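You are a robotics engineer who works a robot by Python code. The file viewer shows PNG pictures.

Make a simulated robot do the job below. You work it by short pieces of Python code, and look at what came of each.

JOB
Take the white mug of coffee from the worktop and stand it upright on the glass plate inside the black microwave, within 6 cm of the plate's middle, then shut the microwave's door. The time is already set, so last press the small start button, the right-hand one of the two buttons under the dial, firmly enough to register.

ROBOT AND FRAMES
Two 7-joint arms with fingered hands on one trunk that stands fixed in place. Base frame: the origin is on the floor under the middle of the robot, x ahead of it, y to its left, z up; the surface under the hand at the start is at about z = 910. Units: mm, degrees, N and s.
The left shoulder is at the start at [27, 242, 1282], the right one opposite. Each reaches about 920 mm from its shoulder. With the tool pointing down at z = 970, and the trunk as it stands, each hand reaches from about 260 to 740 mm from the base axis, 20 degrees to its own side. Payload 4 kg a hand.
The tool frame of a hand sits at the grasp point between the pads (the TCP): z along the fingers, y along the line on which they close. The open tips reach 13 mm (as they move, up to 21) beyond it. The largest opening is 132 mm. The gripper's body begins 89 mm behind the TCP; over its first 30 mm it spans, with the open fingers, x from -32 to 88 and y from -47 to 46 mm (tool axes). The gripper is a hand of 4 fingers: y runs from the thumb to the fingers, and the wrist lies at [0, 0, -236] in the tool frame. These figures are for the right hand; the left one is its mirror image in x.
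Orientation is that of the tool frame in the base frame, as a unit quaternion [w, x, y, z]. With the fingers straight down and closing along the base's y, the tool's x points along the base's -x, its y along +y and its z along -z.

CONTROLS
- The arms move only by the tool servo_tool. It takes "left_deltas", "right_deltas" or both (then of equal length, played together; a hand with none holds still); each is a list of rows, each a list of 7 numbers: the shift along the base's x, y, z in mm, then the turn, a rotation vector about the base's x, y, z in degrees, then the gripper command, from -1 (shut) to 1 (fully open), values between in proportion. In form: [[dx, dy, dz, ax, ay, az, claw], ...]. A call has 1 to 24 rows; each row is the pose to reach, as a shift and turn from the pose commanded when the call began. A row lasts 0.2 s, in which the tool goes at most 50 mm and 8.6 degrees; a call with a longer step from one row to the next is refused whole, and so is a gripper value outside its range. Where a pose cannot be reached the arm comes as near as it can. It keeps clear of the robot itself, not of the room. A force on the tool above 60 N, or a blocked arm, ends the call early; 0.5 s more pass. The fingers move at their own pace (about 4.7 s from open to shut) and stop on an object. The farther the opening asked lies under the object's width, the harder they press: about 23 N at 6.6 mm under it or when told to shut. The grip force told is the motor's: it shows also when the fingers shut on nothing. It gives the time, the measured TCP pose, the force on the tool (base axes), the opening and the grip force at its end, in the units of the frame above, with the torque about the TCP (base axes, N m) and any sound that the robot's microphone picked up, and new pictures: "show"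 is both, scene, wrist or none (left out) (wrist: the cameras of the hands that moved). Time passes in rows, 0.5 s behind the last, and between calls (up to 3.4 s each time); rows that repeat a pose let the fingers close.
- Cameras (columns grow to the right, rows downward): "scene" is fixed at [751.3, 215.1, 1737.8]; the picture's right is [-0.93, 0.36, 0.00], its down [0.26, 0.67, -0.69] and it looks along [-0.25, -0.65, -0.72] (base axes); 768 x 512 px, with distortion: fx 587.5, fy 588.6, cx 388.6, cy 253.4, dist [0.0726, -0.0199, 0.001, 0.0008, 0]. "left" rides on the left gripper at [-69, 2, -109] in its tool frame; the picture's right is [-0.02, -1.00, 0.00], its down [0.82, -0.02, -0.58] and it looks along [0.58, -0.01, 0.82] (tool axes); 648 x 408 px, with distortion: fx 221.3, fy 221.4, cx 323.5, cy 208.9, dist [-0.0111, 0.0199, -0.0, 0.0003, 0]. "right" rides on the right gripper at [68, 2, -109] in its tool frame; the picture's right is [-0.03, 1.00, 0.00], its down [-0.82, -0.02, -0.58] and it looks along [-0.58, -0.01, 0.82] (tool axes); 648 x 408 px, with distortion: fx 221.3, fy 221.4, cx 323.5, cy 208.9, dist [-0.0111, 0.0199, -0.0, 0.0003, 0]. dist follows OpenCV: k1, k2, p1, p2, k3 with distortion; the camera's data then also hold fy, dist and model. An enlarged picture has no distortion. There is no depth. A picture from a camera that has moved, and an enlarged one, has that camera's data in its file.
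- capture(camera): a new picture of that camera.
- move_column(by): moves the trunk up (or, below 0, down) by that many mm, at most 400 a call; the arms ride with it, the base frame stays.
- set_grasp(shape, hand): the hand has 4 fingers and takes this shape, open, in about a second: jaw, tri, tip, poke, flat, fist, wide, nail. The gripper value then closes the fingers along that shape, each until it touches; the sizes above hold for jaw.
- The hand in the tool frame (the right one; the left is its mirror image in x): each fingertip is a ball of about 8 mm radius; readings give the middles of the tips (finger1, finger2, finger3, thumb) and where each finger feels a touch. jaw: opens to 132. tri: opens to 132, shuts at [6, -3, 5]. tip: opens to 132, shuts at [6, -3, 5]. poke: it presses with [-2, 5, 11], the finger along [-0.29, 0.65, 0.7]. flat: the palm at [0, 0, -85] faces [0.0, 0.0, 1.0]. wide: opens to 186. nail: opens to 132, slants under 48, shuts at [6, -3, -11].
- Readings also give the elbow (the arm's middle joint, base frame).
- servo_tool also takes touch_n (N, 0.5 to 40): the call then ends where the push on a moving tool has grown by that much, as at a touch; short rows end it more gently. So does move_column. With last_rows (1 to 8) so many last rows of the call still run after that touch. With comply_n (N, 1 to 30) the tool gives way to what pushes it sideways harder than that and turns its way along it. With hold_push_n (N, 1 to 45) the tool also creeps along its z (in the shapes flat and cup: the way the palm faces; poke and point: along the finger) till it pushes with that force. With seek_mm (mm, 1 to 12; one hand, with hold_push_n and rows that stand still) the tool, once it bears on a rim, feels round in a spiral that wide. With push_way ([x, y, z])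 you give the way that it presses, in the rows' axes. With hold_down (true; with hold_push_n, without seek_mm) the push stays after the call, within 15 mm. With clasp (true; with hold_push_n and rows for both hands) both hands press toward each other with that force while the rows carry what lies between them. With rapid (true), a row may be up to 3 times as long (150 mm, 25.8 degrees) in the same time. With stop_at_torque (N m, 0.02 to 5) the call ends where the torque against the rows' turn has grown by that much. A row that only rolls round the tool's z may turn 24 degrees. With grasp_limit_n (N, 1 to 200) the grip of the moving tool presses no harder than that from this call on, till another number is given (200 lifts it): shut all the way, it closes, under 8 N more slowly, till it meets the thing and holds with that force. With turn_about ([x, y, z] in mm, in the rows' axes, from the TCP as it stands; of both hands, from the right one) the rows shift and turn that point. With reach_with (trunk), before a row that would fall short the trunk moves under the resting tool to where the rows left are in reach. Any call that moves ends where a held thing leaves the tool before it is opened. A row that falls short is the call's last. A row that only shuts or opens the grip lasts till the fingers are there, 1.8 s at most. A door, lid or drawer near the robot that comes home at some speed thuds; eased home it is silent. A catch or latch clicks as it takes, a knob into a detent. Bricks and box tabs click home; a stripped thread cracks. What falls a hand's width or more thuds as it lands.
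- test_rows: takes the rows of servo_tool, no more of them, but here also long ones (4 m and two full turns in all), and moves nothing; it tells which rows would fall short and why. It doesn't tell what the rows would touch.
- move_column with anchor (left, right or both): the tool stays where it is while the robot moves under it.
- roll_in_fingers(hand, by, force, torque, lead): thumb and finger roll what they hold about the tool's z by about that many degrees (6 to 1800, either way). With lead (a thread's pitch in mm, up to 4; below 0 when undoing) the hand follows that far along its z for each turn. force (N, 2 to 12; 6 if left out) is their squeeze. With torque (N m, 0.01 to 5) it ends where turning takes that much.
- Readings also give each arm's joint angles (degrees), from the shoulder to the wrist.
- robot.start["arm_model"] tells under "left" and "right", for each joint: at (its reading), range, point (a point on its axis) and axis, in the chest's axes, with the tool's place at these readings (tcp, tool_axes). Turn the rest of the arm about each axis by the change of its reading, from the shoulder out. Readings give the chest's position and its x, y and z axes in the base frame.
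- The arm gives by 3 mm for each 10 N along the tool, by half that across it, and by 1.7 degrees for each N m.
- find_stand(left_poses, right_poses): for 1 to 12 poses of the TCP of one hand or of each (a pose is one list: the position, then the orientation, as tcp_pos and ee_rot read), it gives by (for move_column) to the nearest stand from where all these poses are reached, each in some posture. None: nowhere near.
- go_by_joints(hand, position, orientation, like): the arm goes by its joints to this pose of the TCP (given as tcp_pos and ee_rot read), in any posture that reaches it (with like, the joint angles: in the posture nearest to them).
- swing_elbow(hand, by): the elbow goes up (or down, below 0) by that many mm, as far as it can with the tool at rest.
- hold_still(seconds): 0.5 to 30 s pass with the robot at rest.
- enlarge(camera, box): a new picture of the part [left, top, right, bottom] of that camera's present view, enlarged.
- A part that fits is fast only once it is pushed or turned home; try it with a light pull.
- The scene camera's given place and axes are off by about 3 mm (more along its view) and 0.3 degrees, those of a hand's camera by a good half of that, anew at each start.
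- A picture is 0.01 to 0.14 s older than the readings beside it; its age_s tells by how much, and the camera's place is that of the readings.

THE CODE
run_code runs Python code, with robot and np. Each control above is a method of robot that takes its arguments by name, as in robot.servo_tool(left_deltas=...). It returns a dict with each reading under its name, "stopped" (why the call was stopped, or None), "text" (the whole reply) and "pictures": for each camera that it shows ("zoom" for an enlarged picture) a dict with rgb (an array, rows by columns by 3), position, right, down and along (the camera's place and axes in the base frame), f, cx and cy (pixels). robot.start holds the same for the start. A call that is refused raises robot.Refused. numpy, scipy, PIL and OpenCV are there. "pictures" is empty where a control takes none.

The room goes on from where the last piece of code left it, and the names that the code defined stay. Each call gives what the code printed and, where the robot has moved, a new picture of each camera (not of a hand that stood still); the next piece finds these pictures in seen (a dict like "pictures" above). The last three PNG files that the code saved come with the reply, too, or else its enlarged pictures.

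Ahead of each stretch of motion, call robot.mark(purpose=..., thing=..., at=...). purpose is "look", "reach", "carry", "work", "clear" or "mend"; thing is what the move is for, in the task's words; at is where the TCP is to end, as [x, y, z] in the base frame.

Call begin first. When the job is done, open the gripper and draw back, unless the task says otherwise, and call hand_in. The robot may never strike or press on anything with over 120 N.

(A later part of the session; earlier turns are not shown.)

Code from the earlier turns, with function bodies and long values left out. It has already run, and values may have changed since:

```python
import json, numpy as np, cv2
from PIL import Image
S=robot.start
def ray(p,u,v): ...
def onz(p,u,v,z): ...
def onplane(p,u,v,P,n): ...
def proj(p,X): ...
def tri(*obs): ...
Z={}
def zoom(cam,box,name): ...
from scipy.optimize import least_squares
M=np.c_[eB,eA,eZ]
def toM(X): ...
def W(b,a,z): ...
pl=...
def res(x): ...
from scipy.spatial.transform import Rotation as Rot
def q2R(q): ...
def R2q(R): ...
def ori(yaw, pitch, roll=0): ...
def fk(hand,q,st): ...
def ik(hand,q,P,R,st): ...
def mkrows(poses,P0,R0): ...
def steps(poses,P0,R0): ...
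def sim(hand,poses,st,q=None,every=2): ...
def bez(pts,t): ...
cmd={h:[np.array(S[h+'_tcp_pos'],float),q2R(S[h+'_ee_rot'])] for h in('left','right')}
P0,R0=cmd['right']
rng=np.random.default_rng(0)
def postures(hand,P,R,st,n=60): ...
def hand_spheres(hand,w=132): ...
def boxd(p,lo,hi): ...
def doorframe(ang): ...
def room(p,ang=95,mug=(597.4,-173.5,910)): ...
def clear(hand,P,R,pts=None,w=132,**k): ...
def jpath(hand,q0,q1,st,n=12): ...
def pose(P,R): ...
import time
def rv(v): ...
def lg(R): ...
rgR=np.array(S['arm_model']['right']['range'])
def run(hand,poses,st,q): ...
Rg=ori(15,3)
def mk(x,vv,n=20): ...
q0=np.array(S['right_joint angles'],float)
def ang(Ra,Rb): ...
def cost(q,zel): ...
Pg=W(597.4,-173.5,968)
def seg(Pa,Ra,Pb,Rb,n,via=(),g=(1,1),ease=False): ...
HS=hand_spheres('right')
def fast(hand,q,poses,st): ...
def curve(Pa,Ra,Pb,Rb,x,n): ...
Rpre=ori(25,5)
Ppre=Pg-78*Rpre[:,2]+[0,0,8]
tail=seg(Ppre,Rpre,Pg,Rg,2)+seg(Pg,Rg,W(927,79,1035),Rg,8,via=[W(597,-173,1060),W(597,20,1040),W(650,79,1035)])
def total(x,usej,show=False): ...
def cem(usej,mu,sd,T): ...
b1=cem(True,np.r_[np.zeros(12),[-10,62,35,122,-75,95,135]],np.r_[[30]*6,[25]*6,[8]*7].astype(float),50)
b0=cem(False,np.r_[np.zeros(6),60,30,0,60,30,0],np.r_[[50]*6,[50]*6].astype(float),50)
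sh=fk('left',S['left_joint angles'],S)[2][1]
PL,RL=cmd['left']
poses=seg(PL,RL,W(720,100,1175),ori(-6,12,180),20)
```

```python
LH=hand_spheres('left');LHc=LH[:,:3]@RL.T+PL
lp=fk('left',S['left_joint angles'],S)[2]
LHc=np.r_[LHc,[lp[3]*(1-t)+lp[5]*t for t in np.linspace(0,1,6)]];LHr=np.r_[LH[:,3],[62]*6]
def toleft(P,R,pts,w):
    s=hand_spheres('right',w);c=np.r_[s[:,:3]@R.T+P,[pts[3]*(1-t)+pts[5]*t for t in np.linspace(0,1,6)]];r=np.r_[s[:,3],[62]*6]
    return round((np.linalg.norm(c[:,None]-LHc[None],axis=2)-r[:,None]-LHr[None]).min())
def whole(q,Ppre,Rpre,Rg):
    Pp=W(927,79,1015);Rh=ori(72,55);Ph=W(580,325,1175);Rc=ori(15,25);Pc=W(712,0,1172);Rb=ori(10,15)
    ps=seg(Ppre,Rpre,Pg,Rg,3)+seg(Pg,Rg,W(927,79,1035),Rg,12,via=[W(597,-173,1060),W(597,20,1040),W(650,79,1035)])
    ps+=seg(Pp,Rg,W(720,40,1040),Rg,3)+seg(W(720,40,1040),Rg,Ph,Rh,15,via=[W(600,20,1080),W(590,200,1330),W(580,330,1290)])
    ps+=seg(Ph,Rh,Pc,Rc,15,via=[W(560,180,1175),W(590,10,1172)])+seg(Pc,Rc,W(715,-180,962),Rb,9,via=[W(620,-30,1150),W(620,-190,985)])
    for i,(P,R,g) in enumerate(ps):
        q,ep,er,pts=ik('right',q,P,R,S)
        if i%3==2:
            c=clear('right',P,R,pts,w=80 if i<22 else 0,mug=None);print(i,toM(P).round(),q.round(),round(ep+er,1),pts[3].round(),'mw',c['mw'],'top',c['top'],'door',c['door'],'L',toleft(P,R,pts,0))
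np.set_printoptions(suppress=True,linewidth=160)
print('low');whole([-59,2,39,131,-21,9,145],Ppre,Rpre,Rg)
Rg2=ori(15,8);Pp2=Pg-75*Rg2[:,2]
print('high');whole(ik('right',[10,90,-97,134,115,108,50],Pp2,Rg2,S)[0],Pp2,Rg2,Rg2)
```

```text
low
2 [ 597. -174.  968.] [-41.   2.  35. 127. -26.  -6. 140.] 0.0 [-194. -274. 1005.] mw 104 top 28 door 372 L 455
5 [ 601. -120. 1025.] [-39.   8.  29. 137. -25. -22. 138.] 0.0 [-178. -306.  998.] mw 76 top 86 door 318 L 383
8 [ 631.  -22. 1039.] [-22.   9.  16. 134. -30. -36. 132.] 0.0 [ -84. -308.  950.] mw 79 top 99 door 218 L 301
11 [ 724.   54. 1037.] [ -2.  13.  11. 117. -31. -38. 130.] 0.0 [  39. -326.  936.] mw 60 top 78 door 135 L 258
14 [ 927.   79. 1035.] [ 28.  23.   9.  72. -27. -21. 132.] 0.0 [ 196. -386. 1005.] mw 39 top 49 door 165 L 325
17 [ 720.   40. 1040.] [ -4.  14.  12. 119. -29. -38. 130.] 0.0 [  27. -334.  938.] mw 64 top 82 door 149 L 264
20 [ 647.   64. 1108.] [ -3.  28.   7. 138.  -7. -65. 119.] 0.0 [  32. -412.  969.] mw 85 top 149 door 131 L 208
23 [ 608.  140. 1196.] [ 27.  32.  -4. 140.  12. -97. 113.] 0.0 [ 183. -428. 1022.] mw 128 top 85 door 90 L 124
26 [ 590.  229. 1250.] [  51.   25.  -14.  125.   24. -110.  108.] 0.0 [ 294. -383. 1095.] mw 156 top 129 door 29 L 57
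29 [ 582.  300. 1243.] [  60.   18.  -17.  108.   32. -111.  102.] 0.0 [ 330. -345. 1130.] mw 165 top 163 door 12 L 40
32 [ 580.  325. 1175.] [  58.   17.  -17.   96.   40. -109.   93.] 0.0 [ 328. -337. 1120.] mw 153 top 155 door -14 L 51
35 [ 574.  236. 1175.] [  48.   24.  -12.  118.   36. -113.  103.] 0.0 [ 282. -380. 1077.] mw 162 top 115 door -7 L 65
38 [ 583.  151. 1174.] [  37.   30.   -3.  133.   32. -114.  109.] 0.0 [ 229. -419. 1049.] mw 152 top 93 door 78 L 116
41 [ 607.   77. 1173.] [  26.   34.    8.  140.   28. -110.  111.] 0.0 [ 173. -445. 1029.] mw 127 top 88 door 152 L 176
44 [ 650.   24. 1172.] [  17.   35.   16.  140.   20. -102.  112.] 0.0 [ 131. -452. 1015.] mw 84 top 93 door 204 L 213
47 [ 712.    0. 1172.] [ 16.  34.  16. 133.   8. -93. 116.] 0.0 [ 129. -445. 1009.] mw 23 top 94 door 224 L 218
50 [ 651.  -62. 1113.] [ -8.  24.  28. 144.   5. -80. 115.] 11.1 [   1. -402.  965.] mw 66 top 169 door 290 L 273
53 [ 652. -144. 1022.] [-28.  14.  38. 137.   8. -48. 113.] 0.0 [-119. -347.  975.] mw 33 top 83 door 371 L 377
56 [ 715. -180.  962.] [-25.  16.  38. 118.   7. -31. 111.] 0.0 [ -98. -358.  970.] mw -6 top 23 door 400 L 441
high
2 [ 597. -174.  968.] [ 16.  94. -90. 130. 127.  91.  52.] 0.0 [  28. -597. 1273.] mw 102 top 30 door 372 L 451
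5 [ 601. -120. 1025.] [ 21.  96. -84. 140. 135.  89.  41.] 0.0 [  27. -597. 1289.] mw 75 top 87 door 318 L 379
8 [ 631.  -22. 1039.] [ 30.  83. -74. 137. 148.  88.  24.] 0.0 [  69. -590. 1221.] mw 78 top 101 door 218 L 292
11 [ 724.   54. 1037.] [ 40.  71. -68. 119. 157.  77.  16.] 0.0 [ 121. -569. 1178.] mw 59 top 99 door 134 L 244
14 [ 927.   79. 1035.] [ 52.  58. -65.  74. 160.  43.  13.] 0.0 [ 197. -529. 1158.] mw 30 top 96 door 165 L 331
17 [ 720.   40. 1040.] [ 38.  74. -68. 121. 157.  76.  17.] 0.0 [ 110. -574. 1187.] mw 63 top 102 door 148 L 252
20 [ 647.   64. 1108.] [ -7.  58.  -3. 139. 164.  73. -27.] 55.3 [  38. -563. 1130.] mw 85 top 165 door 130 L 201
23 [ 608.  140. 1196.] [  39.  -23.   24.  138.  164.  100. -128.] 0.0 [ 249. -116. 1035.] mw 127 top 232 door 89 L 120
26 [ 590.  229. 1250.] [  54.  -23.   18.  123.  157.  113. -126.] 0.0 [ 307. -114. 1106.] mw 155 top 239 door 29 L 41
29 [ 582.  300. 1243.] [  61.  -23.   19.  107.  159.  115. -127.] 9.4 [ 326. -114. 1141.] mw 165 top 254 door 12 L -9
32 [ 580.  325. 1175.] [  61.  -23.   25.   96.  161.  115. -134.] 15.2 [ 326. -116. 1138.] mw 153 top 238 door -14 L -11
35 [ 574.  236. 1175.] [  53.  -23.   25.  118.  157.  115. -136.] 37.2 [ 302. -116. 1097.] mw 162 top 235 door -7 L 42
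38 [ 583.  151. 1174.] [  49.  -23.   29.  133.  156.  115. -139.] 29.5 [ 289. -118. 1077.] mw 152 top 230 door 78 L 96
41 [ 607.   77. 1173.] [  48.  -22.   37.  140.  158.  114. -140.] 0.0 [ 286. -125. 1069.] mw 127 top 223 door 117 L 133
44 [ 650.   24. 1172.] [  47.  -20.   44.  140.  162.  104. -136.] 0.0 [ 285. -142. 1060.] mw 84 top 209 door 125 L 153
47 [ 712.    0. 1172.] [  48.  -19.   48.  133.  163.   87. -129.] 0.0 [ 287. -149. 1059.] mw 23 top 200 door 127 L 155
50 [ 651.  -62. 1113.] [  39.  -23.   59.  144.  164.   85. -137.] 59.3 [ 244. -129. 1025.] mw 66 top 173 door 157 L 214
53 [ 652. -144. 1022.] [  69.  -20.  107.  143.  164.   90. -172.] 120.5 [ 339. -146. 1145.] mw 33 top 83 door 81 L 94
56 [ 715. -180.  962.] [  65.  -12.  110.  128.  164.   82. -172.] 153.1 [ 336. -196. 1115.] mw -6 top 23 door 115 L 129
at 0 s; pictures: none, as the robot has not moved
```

```python
for qs in ([-59,86,79,114,-71,104,123],[-55,75,73,111,-60,93,123],[-52,68,68,112,-62,88,126],[-48,62,62,114,-66,88,132],[-58,65,72,108,-47,82,122]):
    qs=np.array(qs,float);P,R,pts,_=fk('right',qs,S);print('==',qs,toM(P),round(ang(R,Rpre)),pts[3].round());jpath('right',q0,qs,S,4)
```

```text
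== [-59.  86.  79. 114. -71. 104. 123.] [ 557.8  -94.1 1150.7] 180 [  34. -597. 1279.]
0.0 [ 569.  -80. 1181.] z [-0. -0. -1.] off 0 {'top': 252, 'mw': 84, 'door': 264, 'handle': 335, 'mug': 157}
0.25 [ 564.  -84. 1165.] z [-0.07  0.05 -1.  ] off 8 {'top': 230, 'mw': 89, 'door': 267, 'handle': 336, 'mug': 135}
0.5 [ 561.  -90. 1156.] z [-0.12  0.09 -0.99] off 11 {'top': 215, 'mw': 90, 'door': 273, 'handle': 342, 'mug': 121}
0.75 [ 559.  -94. 1152.] z [-0.15  0.12 -0.98] off 8 {'top': 208, 'mw': 91, 'door': 277, 'handle': 346, 'mug': 113}
1.0 [ 558.  -94. 1151.] z [-0.18  0.14 -0.97] off 0 {'top': 205, 'mw': 93, 'door': 276, 'handle': 345, 'mug': 110}
== [-55.  75.  73. 111. -60.  93. 123.] [ 550.2  -91.5 1141.7] 157 [ -21. -592. 1239.]
0.0 [ 569.  -80. 1181.] z [-0. -0. -1.] off 0 {'top': 252, 'mw': 84, 'door': 264, 'handle': 335, 'mug': 157}
0.25 [ 553.  -60. 1157.] z [-0.14  0.13 -0.98] off 30 {'top': 213, 'mw': 97, 'door': 248, 'handle': 312, 'mug': 119}
0.5 [ 543.  -56. 1140.] z [-0.26  0.27 -0.93] off 41 {'top': 183, 'mw': 101, 'door': 245, 'handle': 306, 'mug': 92}
0.75 [ 542.  -68. 1134.] z [-0.31  0.39 -0.86] off 30 {'top': 168, 'mw': 99, 'door': 256, 'handle': 320, 'mug': 77}
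1.0 [ 550.  -92. 1142.] z [-0.29  0.49 -0.82] off 0 {'top': 171, 'mw': 101, 'door': 276, 'handle': 349, 'mug': 76}
== [-52.  68.  68. 112. -62.  88. 126.] [ 555.2 -101.1 1114. ] 146 [ -52. -581. 1209.]
0.0 [ 569.  -80. 1181.] z [-0. -0. -1.] off 0 {'top': 252, 'mw': 84, 'door': 264, 'handle': 335, 'mug': 157}
0.25 [ 551.  -47. 1149.] z [-0.16  0.16 -0.97] off 44 {'top': 204, 'mw': 101, 'door': 237, 'handle': 300, 'mug': 111}
0.5 [ 538.  -39. 1125.] z [-0.28  0.33 -0.9 ] off 62 {'top': 164, 'mw': 105, 'door': 228, 'handle': 290, 'mug': 80}
0.75 [ 540.  -58. 1111.] z [-0.32  0.48 -0.82] off 46 {'top': 141, 'mw': 93, 'door': 245, 'handle': 314, 'mug': 57}
1.0 [ 555. -101. 1114.] z [-0.24  0.59 -0.77] off 0 {'top': 139, 'mw': 93, 'door': 286, 'handle': 363, 'mug': 44}
== [-48.  62.  62. 114. -66.  88. 132.] [ 542.3 -112.3 1076.6] 140 [ -72. -567. 1178.]
0.0 [ 569.  -80. 1181.] z [-0. -0. -1.] off 0 {'top': 252, 'mw': 84, 'door': 264, 'handle': 335, 'mug': 157}
0.25 [ 548.  -40. 1142.] z [-0.16  0.16 -0.97] off 52 {'top': 196, 'mw': 105, 'door': 230, 'handle': 292, 'mug': 106}
0.5 [ 531.  -30. 1108.] z [-0.3   0.33 -0.89] off 74 {'top': 147, 'mw': 113, 'door': 219, 'handle': 279, 'mug': 73}
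0.75 [ 530.  -54. 1085.] z [-0.33  0.5  -0.8 ] off 56 {'top': 112, 'mw': 81, 'door': 241, 'handle': 308, 'mug': 41}
1.0 [ 542. -112. 1077.] z [-0.24  0.6  -0.76] off 0 {'top': 101, 'mw': 88, 'door': 297, 'handle': 369, 'mug': 6}
== [-58.  65.  72. 108. -47.  82. 122.] [ 555.7  -98.6 1148. ] 132 [ -75. -575. 1211.]
0.0 [ 569.  -80. 1181.] z [-0. -0. -1.] off 0 {'top': 252, 'mw': 84, 'door': 264, 'handle': 335, 'mug': 157}
0.25 [ 540.  -38. 1148.] z [-0.23  0.2  -0.95] off 59 {'top': 197, 'mw': 112, 'door': 231, 'handle': 288, 'mug': 109}
0.5 [ 522.  -26. 1131.] z [-0.4   0.42 -0.81] off 82 {'top': 160, 'mw': 105, 'door': 221, 'handle': 277, 'mug': 93}
0.75 [ 529.  -48. 1130.] z [-0.42  0.63 -0.65] off 61 {'top': 147, 'mw': 71, 'door': 243, 'handle': 311, 'mug': 76}
1.0 [ 556.  -99. 1148.] z [-0.28  0.78 -0.56] off 0 {'top': 161, 'mw': 92, 'door': 294, 'handle': 377, 'mug': 66}
at 0 s; pictures: none, as the robot has not moved
```

```python
qs=np.array([-57,81,76,112,-66,99,123.])
P,R,pts,_=fk('right',qs,S);R=Rot.from_matrix(R).as_matrix()
x=b1[1].copy();x[12:]=qs;total(x,True,True)
robot.mark(purpose='reach',thing='white mug of coffee',at=[float(a) for a in Pg])
r=robot.go_by_joints(hand='right',position=[float(a) for a in P],orientation=R2q(R),like=[float(a) for a in qs]);print(r['text'])
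cmd['right']=[P,R];last=r;print(P,R2q(R))
```

```text
L 266 T 203 margins [ 7. 25. 71.  6. 98. 16. 31.] clear 40
[ 556.  -98. 1142.] [-56.  61.  67. 107. -42.  79. 121.]
[ 553. -114. 1132.] [-52.  40.  58. 114. -30.  60. 123.]
[ 547. -138. 1113.] [-52.  22.  52. 123. -25.  43. 128.]
[ 540. -164. 1082.] [-55.   9.  48. 130. -23.  27. 132.]
[ 532. -188. 1040.] [-57.   3.  43. 133. -20.  15. 136.]
[ 527. -206.  983.] [-59.   3.  39. 131. -17.   9. 141.]
[ 597. -174.  968.] [-41.   2.  35. 127. -22.  -6. 136.]
[ 601. -120. 1025.] [-38.   7.  29. 137. -22. -22. 134.]
[ 631.  -22. 1039.] [-21.   7.  17. 134. -28. -35. 128.]
[ 724.   54. 1037.] [ -1.  11.  12. 117. -29. -37. 127.]
[ 927.   79. 1035.] [ 28.  22.  11.  73. -25. -21. 129.]
time_s: 5.8
left_tcp_pos: [467.8, -58.9, 1276.9]
left_ee_rot: [-0.001, 0.001, 1.0, 0.0]
left_contact_force: [-1.2, 0.1, 0.0]
left_moment: [-0.02, 0.02, 0.03]
left_gripper_width: 131.9
left_finger_force: 0.1
left_shape: jaw
left_fingertips: [[-18.1, 74.0, 4.4], [18.3, 74.4, 5.4], [18.0, -73.7, 4.9], [-18.2, -74.1, 4.9]]
left_joint angles: [108.9, 2.5, -74.2, 73.4, -77.1, 110.3, -14.4]
left_elbow: [360.9, 226.3, 1397.0]
right_tcp_pos: [326.6, -458.6, 1144.1]
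right_ee_rot: [-0.004, 0.118, 0.973, 0.198]
right_contact_force: [-0.2, -0.1, 0.5]
right_moment: [-0.01, -0.01, 0.01]
right_gripper_width: 131.9
right_finger_force: 0.1
right_shape: jaw
right_fingertips: [[18.3, 74.1, 4.4], [-18.2, 74.1, 4.8], [-17.8, -74.0, 4.9], [18.0, -74.2, 5.7]]
right_joint angles: [-49.0, 80.5, 69.3, 112.3, -66.9, 100.4, 123.7]
right_elbow: [11.5, -595.6, 1253.6]
trunk travel left (down, up): [-508.0, 247.0]
chest position: [7.2, -0.1, 1280.1]
chest axes: [[0.9997, -0.0001, -0.0259], [0.0001, 1.0, 0.0001], [0.0259, -0.0001, 0.9997]]
[ 325.87085171 -459.65135912 1144.24532521] [-0.004999280906579913, 0.1189180318384094, 0.9726735477664015, 0.19934813359953535]
at 6 s; pictures: scene, right
```

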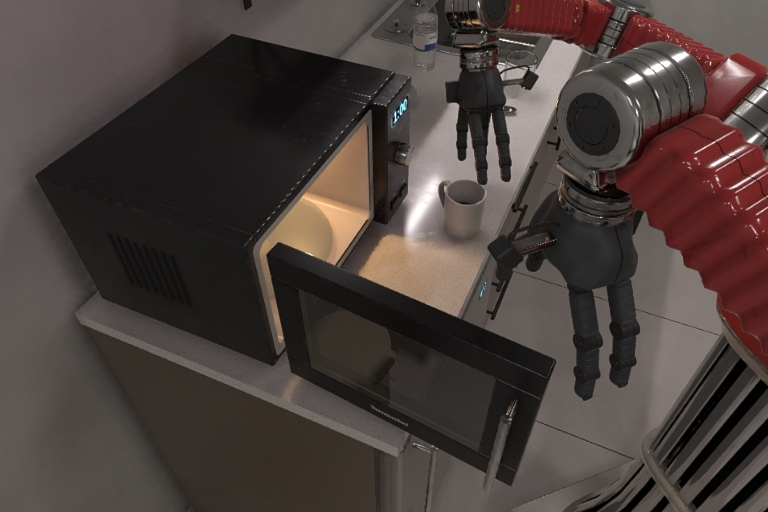

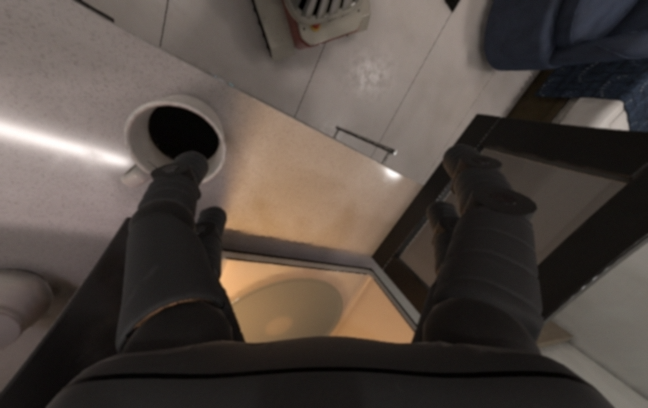

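```python
def resample(poses,P0,R0,dmax=30,amax=8.2,n=None,ease=0.):
    A=[(P0,R0,poses[0][2])]+list(poses)
    d=[max(np.linalg.norm(A[i+1][0]-A[i][0])/dmax,np.linalg.norm(lg(A[i+1][1]@A[i][1].T))/amax,1e-6) for i in range(len(A)-1)]
    s=np.r_[0,np.cumsum(d)];n=n or int(np.ceil(s[-1]*(1+ease*.5)));o=[]
    for t in np.linspace(0,1,n+1)[1:]:
        t=((1-ease)*t+ease*t*t*(3-2*t))*s[-1]
        i=min(np.searchsorted(s,t,'right')-1,len(d)-1);f=(t-s[i])/d[i]
        o.append((A[i][0]*(1-f)+A[i+1][0]*f,rv(lg(A[i+1][1]@A[i][1].T)*f)@A[i][1],A[i][2]*(1-f)+A[i+1][2]*f))
    return o
Pc,Rc=cmd['right']
app=resample(curve(Pc,Rc,Ppre,Rpre,b1[1],60),Pc,Rc,dmax=22,amax=8.4)
print(len(app),steps(app,Pc,Rc))
q=last['right_joint angles']
for i,(P,R,g) in enumerate(app+tail):
    q,ep,er,pts=ik('right',q,P,R,last)
    if i%2:print(i,toM(P).round(),q.round(),round(ep+er,1),pts[3].round(),clear('right',P,R,pts))
print(robot.test_rows(right_deltas=mkrows(app[:24],Pc,Rc))['text'])
print(robot.test_rows(right_deltas=mkrows(app[1::2]+tail,Pc,Rc))['text'])
```

```text
22 (array([ 0.5,  0.3,  0.6,  1.1,  1.6,  2.2,  2.9,  3.6,  4.5,  5.4,  6.4,  7.5,  8.8, 10.3, 12.1, 14.1, 16.7, 19.9, 21.9, 21.9, 21.9, 21.9]), array([8.4, 8.4, 8.4, 8.4, 8.4, 8.4, 8.4, 8.4, 8.4, 8.4, 8.4, 8.4, 8.4, 8.4, 8.4, 8.4, 8.4, 8.4, 7.7, 6.5, 5.6, 4.9]))
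1 [ 556.  -94. 1144.] [-48.  74.  68. 109. -59.  94. 123.] 0.0 [ -20. -590. 1227.] {'top': 171, 'mw': 97, 'door': 279, 'handle': 356, 'mug': 76}
3 [ 556.  -96. 1143.] [-48.  67.  66. 107. -52.  88. 123.] 0.0 [ -52. -578. 1197.] {'top': 158, 'mw': 82, 'door': 288, 'handle': 370, 'mug': 64}
5 [ 556.  -99. 1142.] [-46.  58.  63. 107. -46.  82. 125.] 0.0 [ -85. -558. 1162.] {'top': 149, 'mw': 92, 'door': 303, 'handle': 388, 'mug': 58}
7 [ 555. -105. 1138.] [-45.  49.  60. 109. -41.  74. 127.] 0.0 [-118. -526. 1124.] {'top': 143, 'mw': 122, 'door': 324, 'handle': 410, 'mug': 50}
9 [ 553. -113. 1133.] [-45.  39.  59. 113. -38.  66. 130.] 0.0 [-150. -484. 1089.] {'top': 134, 'mw': 118, 'door': 350, 'handle': 413, 'mug': 48}
11 [ 550. -124. 1125.] [-45.  28.  57. 117. -36.  57. 133.] 0.0 [-180. -432. 1063.] {'top': 127, 'mw': 116, 'door': 351, 'handle': 404, 'mug': 52}
13 [ 547. -138. 1113.] [-46.  18.  55. 123. -35.  47. 137.] 0.0 [-206. -375. 1047.] {'top': 119, 'mw': 110, 'door': 349, 'handle': 401, 'mug': 61}
15 [ 542. -155. 1094.] [-49.   9.  52. 128. -35.  35. 141.] 0.0 [-227. -322. 1046.] {'top': 118, 'mw': 105, 'door': 353, 'handle': 405, 'mug': 69}
17 [ 536. -176. 1064.] [-52.   3.  48. 132. -35.  23. 146.] 0.0 [-246. -281. 1057.] {'top': 106, 'mw': 122, 'door': 365, 'handle': 417, 'mug': 59}
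19 [ 531. -194. 1025.] [-56.   0.  44. 133. -33.  14. 151.] 0.0 [-259. -266. 1071.] {'top': 80, 'mw': 145, 'door': 379, 'handle': 432, 'mug': 39}
21 [ 527. -206.  983.] [-58.   1.  40. 131. -31.  10. 155.] 0.0 [-265. -269. 1080.] {'top': 44, 'mw': 163, 'door': 390, 'handle': 444, 'mug': 50}
23 [ 597. -174.  968.] [-42.   3.  34. 127. -36.  -6. 151.] 0.0 [-197. -280. 1008.] {'top': 28, 'mw': 101, 'door': 348, 'handle': 427, 'mug': 25}
25 [ 601. -120. 1025.] [-41.  12.  27. 137. -33. -25. 148.] 0.0 [-185. -328. 1009.] {'top': 86, 'mw': 70, 'door': 294, 'handle': 378, 'mug': -9}
27 [ 631.  -22. 1039.] [-23.  16.  13. 134. -36. -40. 141.] 0.0 [ -89. -344.  961.] {'top': 99, 'mw': 57, 'door': 194, 'handle': 308, 'mug': 25}
29 [ 724.   54. 1037.] [ -2.  19.   7. 117. -34. -42. 139.] 0.0 [  34. -361.  947.] {'top': 77, 'mw': 58, 'door': 110, 'handle': 266, 'mug': 89}
31 [ 927.   79. 1035.] [ 27.  27.   4.  72. -30. -23. 141.] 0.0 [ 190. -404. 1011.] {'top': 52, 'mw': 39, 'door': 160, 'handle': 340, 'mug': 15}
every row is in reach
right fingertips at the last pose, as now bent (base frame): [[208.0, -590.0, 1000.0], [205.0, -589.0, 964.0], [255.0, -450.0, 964.0], [258.0, -451.0, 1000.0]]
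every row is in reach
right fingertips at the last pose, as now bent (base frame): [[680.0, -667.0, 1053.0], [678.0, -666.0, 1017.0], [752.0, -538.0, 1017.0], [754.0, -539.0, 1053.0]]
at 6 s; pictures: scene
```

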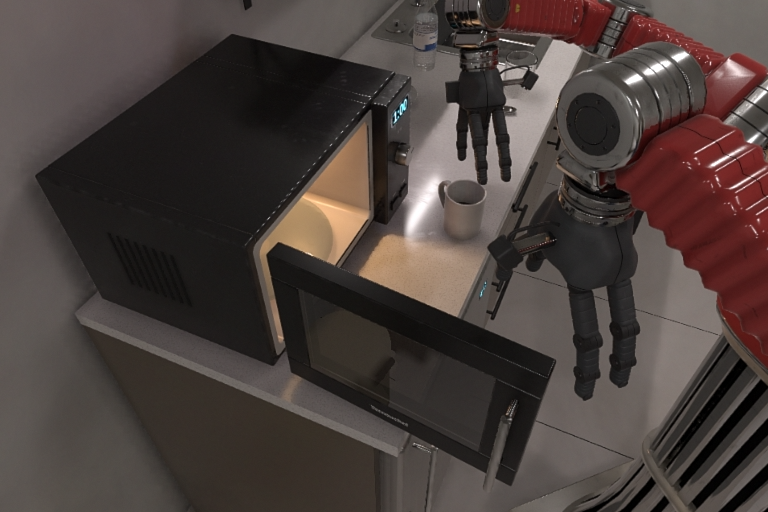

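```python
def arcl(ctrl,ts):
    pp=np.array([bez(ctrl,t) for t in np.linspace(0,1,101)]);s=np.r_[0,np.cumsum(np.linalg.norm(np.diff(pp,axis=0),axis=1))]
    return np.array([[np.interp(t*s[-1],s,pp[:,k]) for k in range(3)] for t in ts]),s[-1]
rots=[p[1] for p in resample(curve(Pc,Rc,Ppre,Rpre,b1[1],60),Pc,Rc,dmax=16,amax=8.4,n=24)]
for c1,c2 in [([510,-125,1140],[520,-200,1095]),([505,-100,1130],[525,-190,1100]),([530,-150,1160],[525,-200,1100])]:
    t=np.linspace(0,1,25)[1:];pp,L=arcl([Pc,W(*c1),W(*c2),Ppre],.55*t+.45*t*t)
    cand=[(p,R,1) for p,R in zip(pp,rots)];q=last['right_joint angles'];Q=[];C=[]
    for P,R,g in cand:
        q,ep,er,pts=ik('right',q,P,R,last);Q.append(q);C.append(clear('right',P,R,pts)['mug'])
    Q=np.array(Q);print(round(L),Q.min(0).round(),Q.max(0).round(),Q[-1].round(),C,steps(cand,Pc,Rc)[1].max())
```

```text
221 [-57.  -3.  41. 110. -63.  10. 124.] [-45.  76.  69. 132. -37.  98. 161.] [-57.   0.  41. 131. -38.  10. 161.] [83, 75, 67, 60, 56, 53, 50, 47, 48, 51, 55, 60, 65, 67, 67, 66, 64, 60, 51, 46, 46, 48, 50, 50] 8.3
217 [-57.  -2.  41. 111. -63.  10. 124.] [-45.  77.  69. 132. -36.  98. 159.] [-57.   0.  41. 131. -36.  10. 159.] [82, 73, 64, 58, 54, 52, 46, 44, 45, 49, 54, 59, 65, 68, 68, 67, 65, 55, 46, 42, 42, 46, 48, 50] 8.3
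228 [-57.  -3.  41. 107. -63.  11. 123.] [-44.  77.  69. 132. -36.  98. 162.] [-57.   0.  41. 131. -39.  11. 162.] [85, 78, 72, 67, 62, 58, 56, 53, 50, 50, 52, 55, 59, 60, 60, 59, 58, 56, 54, 48, 46, 48, 50, 50] 8.3
at 6 s; pictures: none, as the robot has not moved
```

```python
def brief(r,h='right'):
    print('stopped',r['stopped'],'t',r['time_s'],'tcpM',toM(r[h+'_tcp_pos']),'F(M)',toM(r[h+'_contact_force']),'w',r[h+'_gripper_width'],'grip',r[h+'_finger_force'])
    print('\n'.join(l for l in r['text'].split('\n') if not l.startswith('left' if h=='right' else 'right')))
def go(poses,h='right',**k):
    global last
    r=robot.servo_tool(**{h+'_deltas':mkrows(poses,*cmd[h])},**k);last=r
    if r['stopped'] is None:cmd[h]=[poses[-1][0].copy(),poses[-1][1].copy()]
    else:cmd[h]=[np.array(r[h+'_tcp_pos'],float),q2R(r[h+'_ee_rot'])]
    brief(r,h);print('err',toM(np.array(r[h+'_tcp_pos'])-poses[-1][0]),toM(lg(q2R(r[h+'_ee_rot'])@poses[-1][1].T)))
    return r
pp,L=arcl([Pc,W(510,-125,1140),W(520,-200,1095),Ppre],.55*t+.45*t*t)
app=[(p,R,1) for p,R in zip(pp,rots)]
tx=robot.test_rows(right_deltas=mkrows(app,Pc,Rc))['text'];print(tx)
if 'every row' in tx:
    robot.mark(purpose='reach',thing='white mug of coffee',at=[float(a) for a in Pg]);go(app)
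```

```text
every row is in reach
right fingertips at the last pose, as now bent (base frame): [[208.0, -590.0, 1000.0], [205.0, -589.0, 964.0], [255.0, -450.0, 964.0], [258.0, -451.0, 1000.0]]
stopped None t 11.0 tcpM [ 527.2 -206.5  983.2] F(M) [-0.7  0.8  0.4] w 131.9 grip 0.0
time_s: 11.0
right_tcp_pos: [226.8, -518.8, 983.2]
right_ee_rot: [0.116, 0.725, -0.129, 0.667]
right_contact_force: [0.1, 1.1, 0.4]
right_moment: [-0.01, -0.02, 0.01]
right_gripper_width: 131.9
right_finger_force: 0.0
right_shape: jaw
right_fingertips: [[18.3, 74.1, 4.4], [-18.2, 74.1, 4.8], [-17.8, -74.0, 4.9], [18.0, -74.2, 5.7]]
right_joint angles: [-57.7, 1.1, 40.2, 130.8, -30.4, 9.8, 154.2]
right_elbow: [-267.6, -270.3, 1080.5]
right joints allow a turn about the tool's z of: [100.0, -130.0]
trunk travel left (down, up): [-508.0, 247.0]
chest position: [6.8, 0.0, 1280.1]
chest axes: [[0.9997, 0.0, -0.0256], [0.0, 1.0, 0.0], [0.0256, 0.0, 0.9997]]
err [ 0.2 -0.1  0.4] [ 0.3 -0.1  0. ]
at 11 s; pictures: scene, right
```

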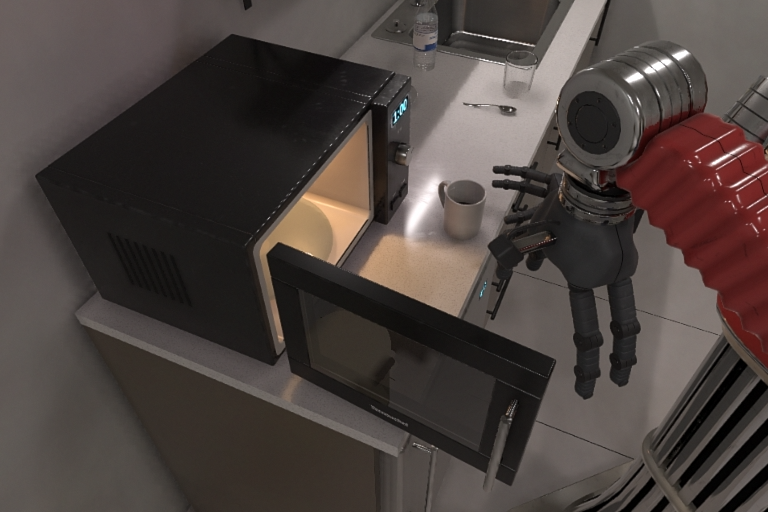

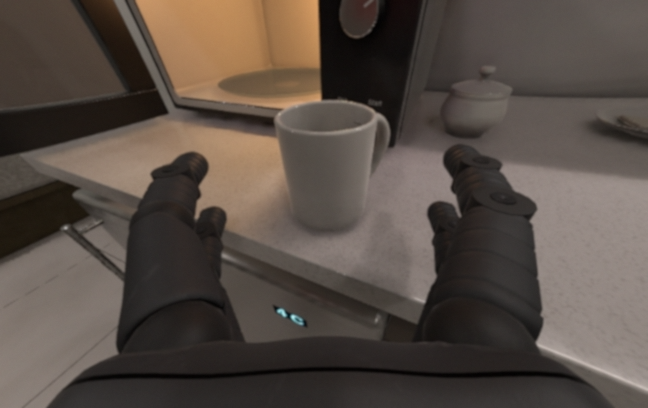

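```python
def circ(b,a,z,r,n=48):return [W(b+r*np.cos(t),a+r*np.sin(t),z) for t in np.linspace(0,2*np.pi,n,endpoint=False)]
def overlay(p,sets,name,k=2):
    im=cv2.resize(p['rgb'],None,fx=k,fy=k,interpolation=cv2.INTER_CUBIC)
    for pts,c in zip(sets,[(255,0,0),(0,255,0),(0,128,255),(255,255,0),(255,0,255)]):
        for X in pts:
            if (X-p['position'])@p['along']>5:
                u=(proj(p,X)+.5)*k-.5
                if np.abs(u).max()<5000:cv2.circle(im,(int(round(u[0])),int(round(u[1]))),2,c,-1)
    Image.fromarray(im).save(name+'.png')
p=zoom('right',[250,85,410,245],'r2_mug');overlay(p,[circ(597.4,-173.5,1004.7,40),circ(597.4,-173.5,910,36)],'r2_mug')
p=zoom('right',[150,0,420,160],'r2_cav');overlay(p,[circ(927,79,963.5,150.8),[W(765,a,950) for a in range(-90,251,20)],[W(728.9,-179.7,958.6)]],'r2_cav')
```

```text
r2_mug (411, 648, 3) 567.5 307.4 318.0
r2_cav (411, 648, 3) 531.2 416.0 498.3
at 11 s; pictures: r2_mug.png, r2_cav.png
```

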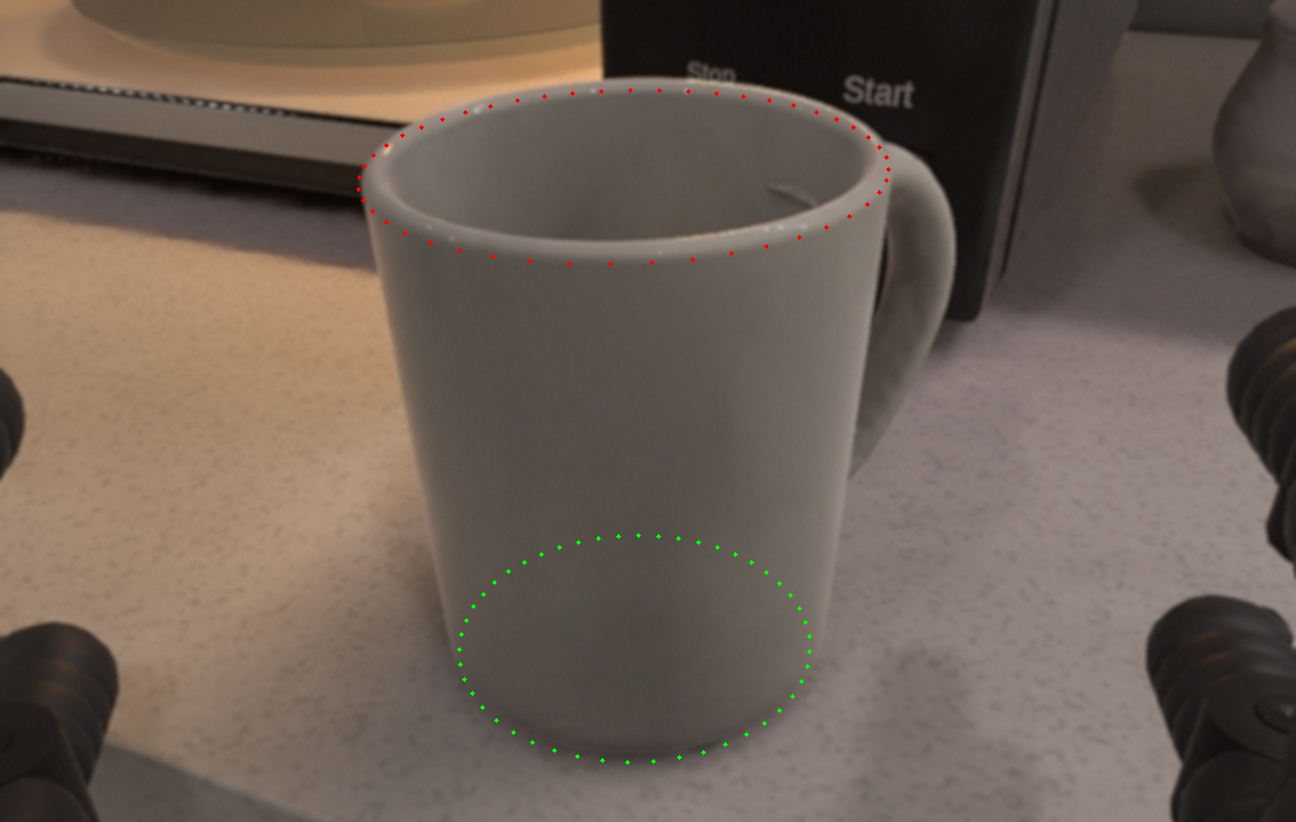

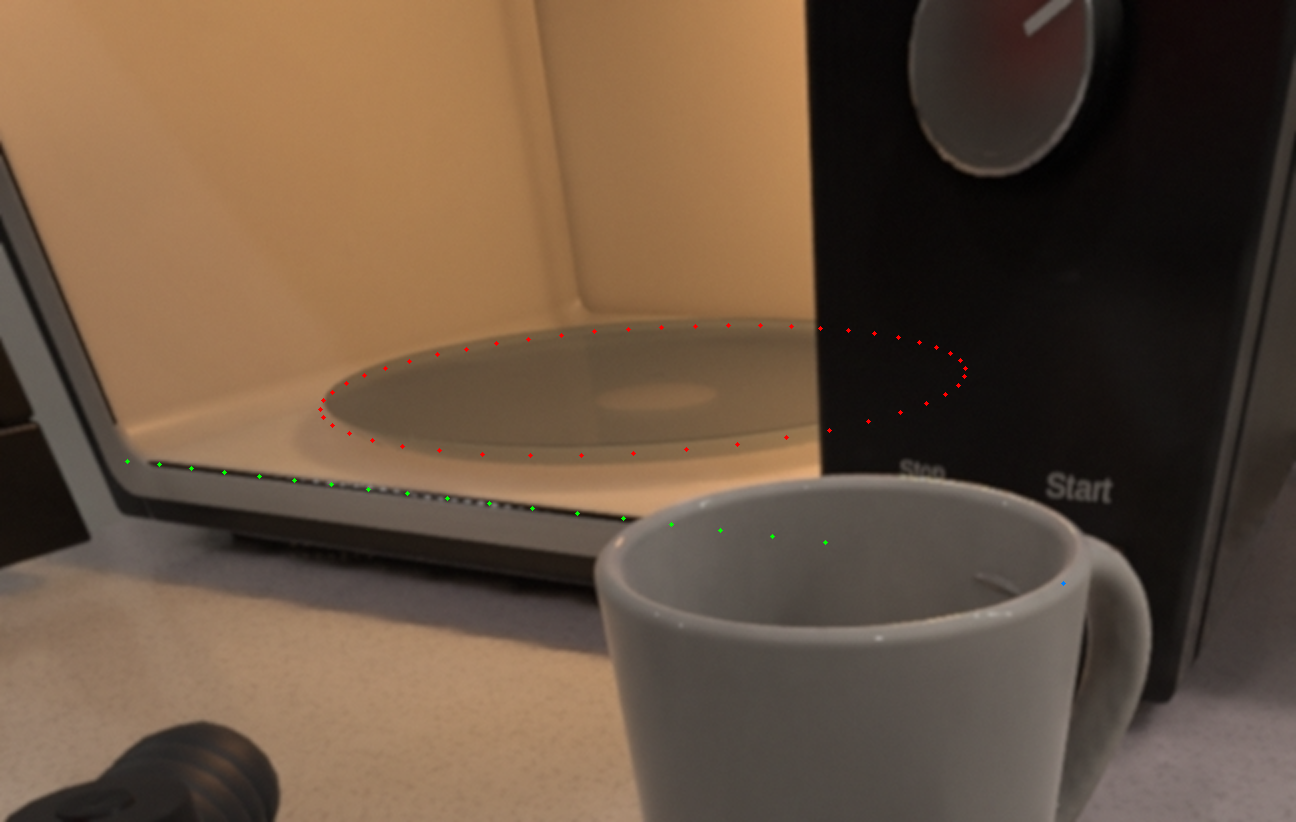

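```python
Pg=W(598,-173.5,966)-3*Rg[:,2]
robot.mark(purpose='reach',thing='white mug of coffee',at=[float(a) for a in Pg])
ps=seg(Ppre,Rpre,Pg,Rg,6,g=(1,.55),ease=True)+[(Pg,Rg,-1)]*2
r=go(ps)
```

```text
stopped None t 14.5 tcpM [ 595.7 -173.7  966.8] F(M) [ 0.6  0.8 -0.3] w 68.9 grip 22.8
time_s: 14.5
right_tcp_pos: [298.4, -544.0, 966.8]
right_ee_rot: [0.178, 0.7, -0.185, 0.666]
right_contact_force: [1.0, 0.1, -0.3]
right_mean force: [0.85, -0.34, -0.19]
right_moment: [-0.03, -0.02, -0.02]
right_gripper_width: 68.9
right_finger_force: 22.8
right_shape: jaw
right_fingertips: [[18.4, 44.3, 5.6], [-18.0, 44.4, 4.9], [-17.9, -41.6, 5.4], [18.4, -42.8, 5.1]]
right_touch: [[18.4, 39.7, 5.0], [-18.1, 39.1, 3.4], [-17.7, -36.4, 5.2], [19.3, -37.8, 5.1]]
right_joint angles: [-41.9, 2.5, 34.6, 127.0, -33.2, -5.5, 147.8]
right_elbow: [-198.9, -277.7, 1008.5]
right joints allow a turn about the tool's z of: [130.0, -360.0]
trunk travel left (down, up): [-508.0, 247.0]
chest position: [7.1, 0.0, 1280.0]
chest axes: [[0.9997, 0.0, -0.0258], [0.0, 1.0, 0.0], [0.0258, 0.0, 0.9997]]
err [0.6 0.6 0.6] [-0.1 -0.2  0.2]
at 15 s; pictures: scene, right
```

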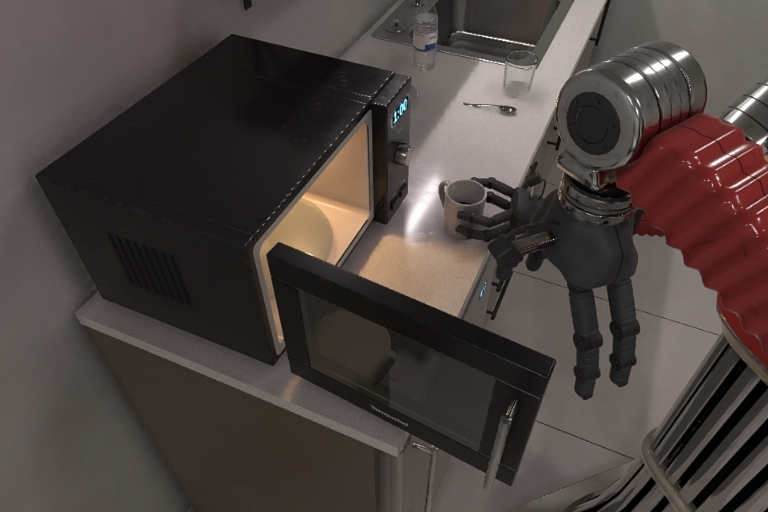

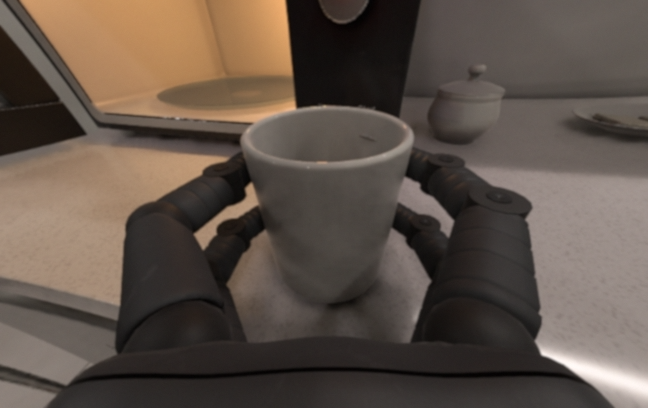

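```python
def path(ctrl,Ra,Rb,n,g=(-1,-1),ease=1.,rt=None):
    t=np.linspace(0,1,n+1)[1:];s=(1-ease)*t+ease*t*t*(3-2*t);pp,L=arcl(ctrl,s);v=lg(Rb@Ra.T)
    return [(p,rv(v*(rt(u) if rt else u))@Ra,g[0]+(g[1]-g[0])*tt) for p,u,tt in zip(pp,s,t)]
Pf=W(675,66,1041)
ps=path([Pg,W(595,-174,1075),W(590,-60,1038),W(610,45,1041),Pf],Rg,Rg,16)
print([toM(p[0]).round().tolist() for p in ps],steps(ps,Pg,Rg)[0])
tx=robot.test_rows(right_deltas=mkrows(ps,*cmd['right']))['text'];print(tx)
if 'every row' in tx:
    robot.mark(purpose='carry',thing='white mug of coffee',at=[float(a) for a in W(924,78,1017)]);r=go(ps)
```

```text
[[595.0, -174.0, 970.0], [595.0, -174.0, 980.0], [595.0, -170.0, 995.0], [595.0, -162.0, 1012.0], [595.0, -144.0, 1028.0], [596.0, -120.0, 1038.0], [598.0, -92.0, 1042.0], [602.0, -63.0, 1044.0], [607.0, -35.0, 1044.0], [615.0, -8.0, 1043.0], [625.0, 17.0, 1042.0], [637.0, 37.0, 1041.0], [650.0, 52.0, 1041.0], [663.0, 61.0, 1041.0], [672.0, 65.0, 1041.0], [675.0, 66.0, 1041.0]] [ 3.5  9.9 15.4 19.9 23.4 26.3 28.2 29.1 29.1 28.2 26.3 23.6 19.9 15.4  9.9  3.5]
every row is in reach
right fingertips at the last pose, as now bent (base frame): [[507.0, -472.0, 1059.0], [505.0, -471.0, 1023.0], [548.0, -396.0, 1023.0], [551.0, -396.0, 1059.0]]
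stopped None t 18.3 tcpM [ 674.7   65.1 1040.6] F(M) [-0.1 -1.3 -4.9] w 68.9 grip 22.9
time_s: 18.3
right_tcp_pos: [523.1, -431.0, 1040.6]
right_ee_rot: [0.177, 0.701, -0.187, 0.665]
right_contact_force: [-1.0, -0.9, -4.9]
right_moment: [0.02, 0.0, -0.04]
right_gripper_width: 68.9
right_finger_force: 22.9
right_shape: jaw
right_fingertips: [[18.4, 44.3, 5.6], [-18.0, 44.4, 4.9], [-17.9, -41.6, 5.4], [18.4, -42.8, 5.1]]
right_touch: [[19.0, 40.1, 5.1], [-18.4, 39.2, 4.1], [-18.0, -37.1, 5.4], [19.0, -38.0, 5.1]]
right_joint angles: [-5.6, 10.1, 6.5, 123.6, -36.7, -41.8, 132.1]
right_elbow: [14.5, -308.7, 932.4]
right joints allow a turn about the tool's z of: [60.0, -360.0]
trunk travel left (down, up): [-508.0, 247.0]
chest position: [7.7, -0.3, 1279.8]
chest axes: [[0.9997, 0.0, -0.0263], [0.0, 1.0, 0.0003], [0.0263, -0.0003, 0.9997]]
err [-0.3 -0.9 -0.4] [0.  0.  0.2]
at 18 s; pictures: scene, right
```

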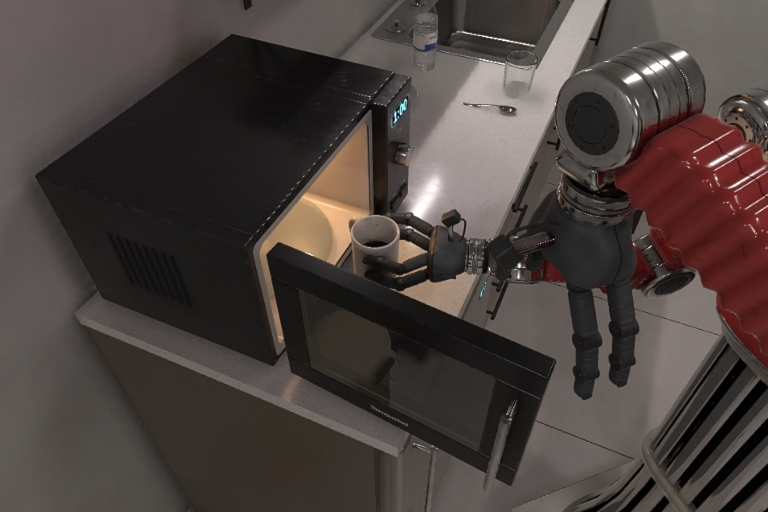

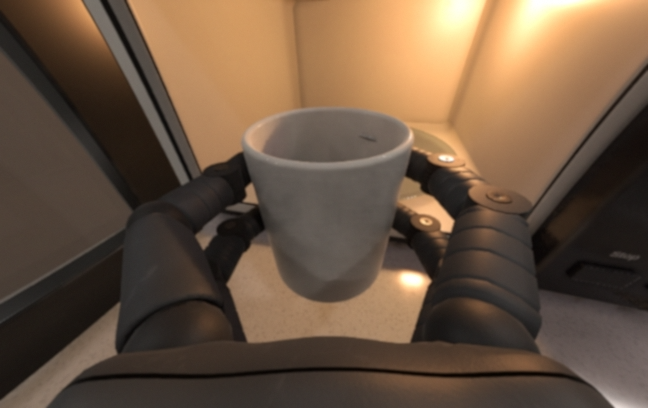

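```python
p=zoom('scene',[335,185,525,305],'s3')
Pn,Rn=np.array(last['right_tcp_pos']),q2R(last['right_ee_rot'])
overlay(p,[[Pn+Rn@[x,0,-115] for x in(68,88,108,128)],[Pn+Rn@[0,0,z] for z in(-89,-138,-236)],circ(677.6,66,1079.5,40)],'s3')
Ph=W(924,78,1030)
ps=path([Pf,W(800,76,1041),W(915,78,1043),Ph],Rg,Rg,12);sim('right',ps,last,every=3)
print(robot.test_rows(right_deltas=mkrows(ps,*cmd['right']))['text'])
```

```text
s3 (512, 768, 3) 2382.4 217.3 289.8
2 [ 714.1   68.9 1041. ] [ -1.  13.   8. 118. -34. -41. 132.] 0.0 0.0 elb [ 261. -200.  936.] wr [ 486.    8. 1053.]
5 [ 800.2   73.9 1041. ] [  9.  19.   9. 103. -29. -36. 133.] 0.0 0.0 elb [ 329. -184.  955.] wr [ 572.   13. 1053.]
8 [ 886.3   77.2 1038.4] [ 21.  23.   8.  84. -27. -28. 134.] 0.0 0.0 elb [ 388. -159.  986.] wr [ 658.   16. 1051.]
11 [ 924.   78. 1030.] [ 27.  24.   8.  73. -29. -22. 135.] 0.0 0.0 elb [ 411. -140. 1003.] wr [ 696.   17. 1042.]
every row is in reach
right fingertips at the last pose, as now bent (base frame): [[692.0, -639.0, 1048.0], [690.0, -638.0, 1012.0], [733.0, -564.0, 1012.0], [735.0, -564.0, 1048.0]]
at 18 s; pictures: scene, s3.png
```

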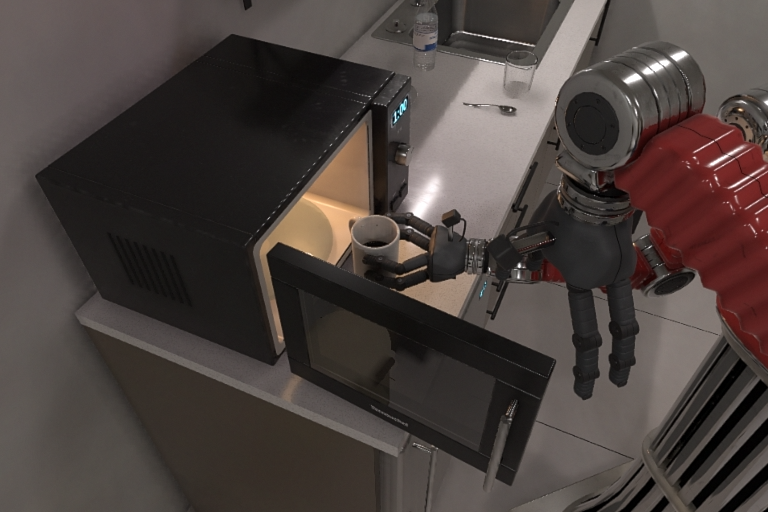

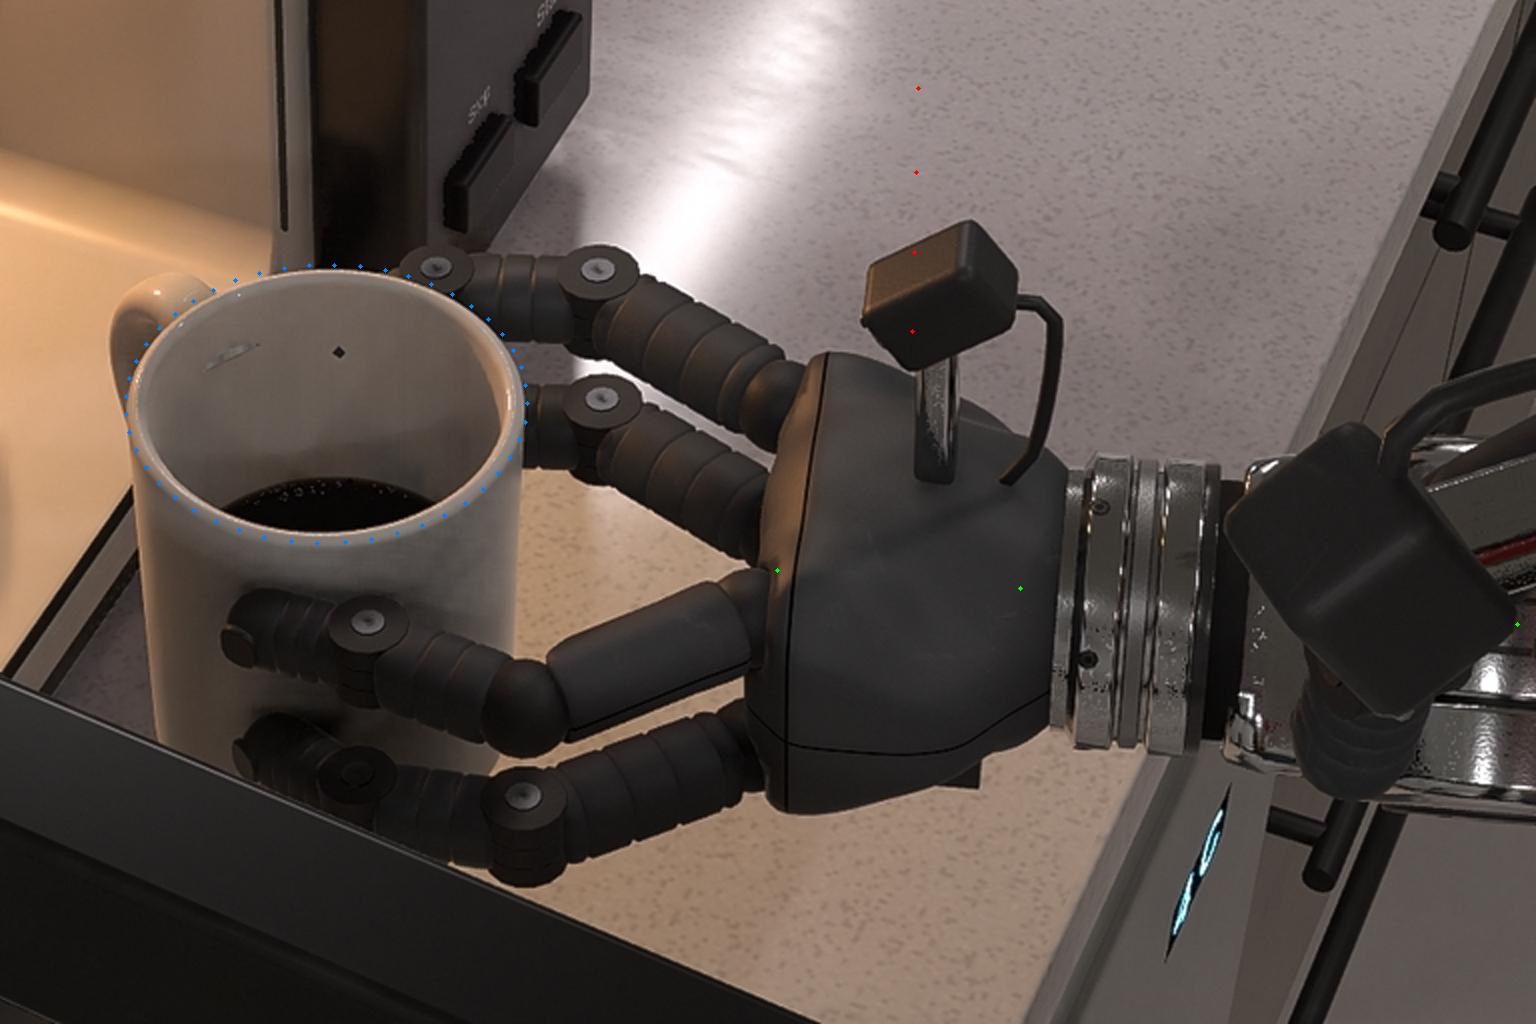

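```python
def intool(p,P,R):
    d=dict(p);d['position']=R.T@(p['position']-P)
    for k in('right','down','along'):d[k]=R.T@p[k]
    return d
a=intool(Z['s_panel'],np.array(S['right_tcp_pos']),q2R(S['right_ee_rot']));b=intool(Z['s3'],Pn,Rn)
X=tri((a,520,38),(b,490,394));print(X)
for u,v in[(520,38),(558,31),(568,44),(530,51)]:print(onz(a,u,v,X[0][2]).round())
print(onplane(a,519,95,X[0],np.array([0,1,0])))
pl['r2_cav']=[(161,203),(205,177),(280,164),(345,159),(395,160)]
def res(x):
    return [np.hypot(*(onz(Z[k],u,v,x[2])[:2]-x[:2]))-x[3] for k,pts in pl.items() for u,v in pts]
s=least_squares(res,[700,-600,960,150]);print('plate',toM(s.x[:3]),s.x[3],np.round(s.fun,1))
print('hub',toM(tri((Z['r_cav'],236,251),(Z['r2_cav'],328,198))[0]))
```

```text
(array([ -53.6,   -7.4, -132.5]), [0.6, 0.6])
[ -54.   -8. -132.]
[ -33.   -8. -132.]
[ -34.    6. -132.]
[ -54.    5. -132.]
[ -52.14739487   -7.4        -100.7939731 ]
plate [923.   77.8 967.5] 147.95369537525974 [-0.8 -1.8 -2.4 -2.1 -0.9 -0.9 -0.5  2.   3.6  2.4  2.2  0.4  1.  -0.5 -0.5 -0.9 -0.1 -0.7 -2.7 -0.4  4.7 -1. ]
hub [923.8  76.4 955. ]
at 18 s; pictures: none, as the robot has not moved
```

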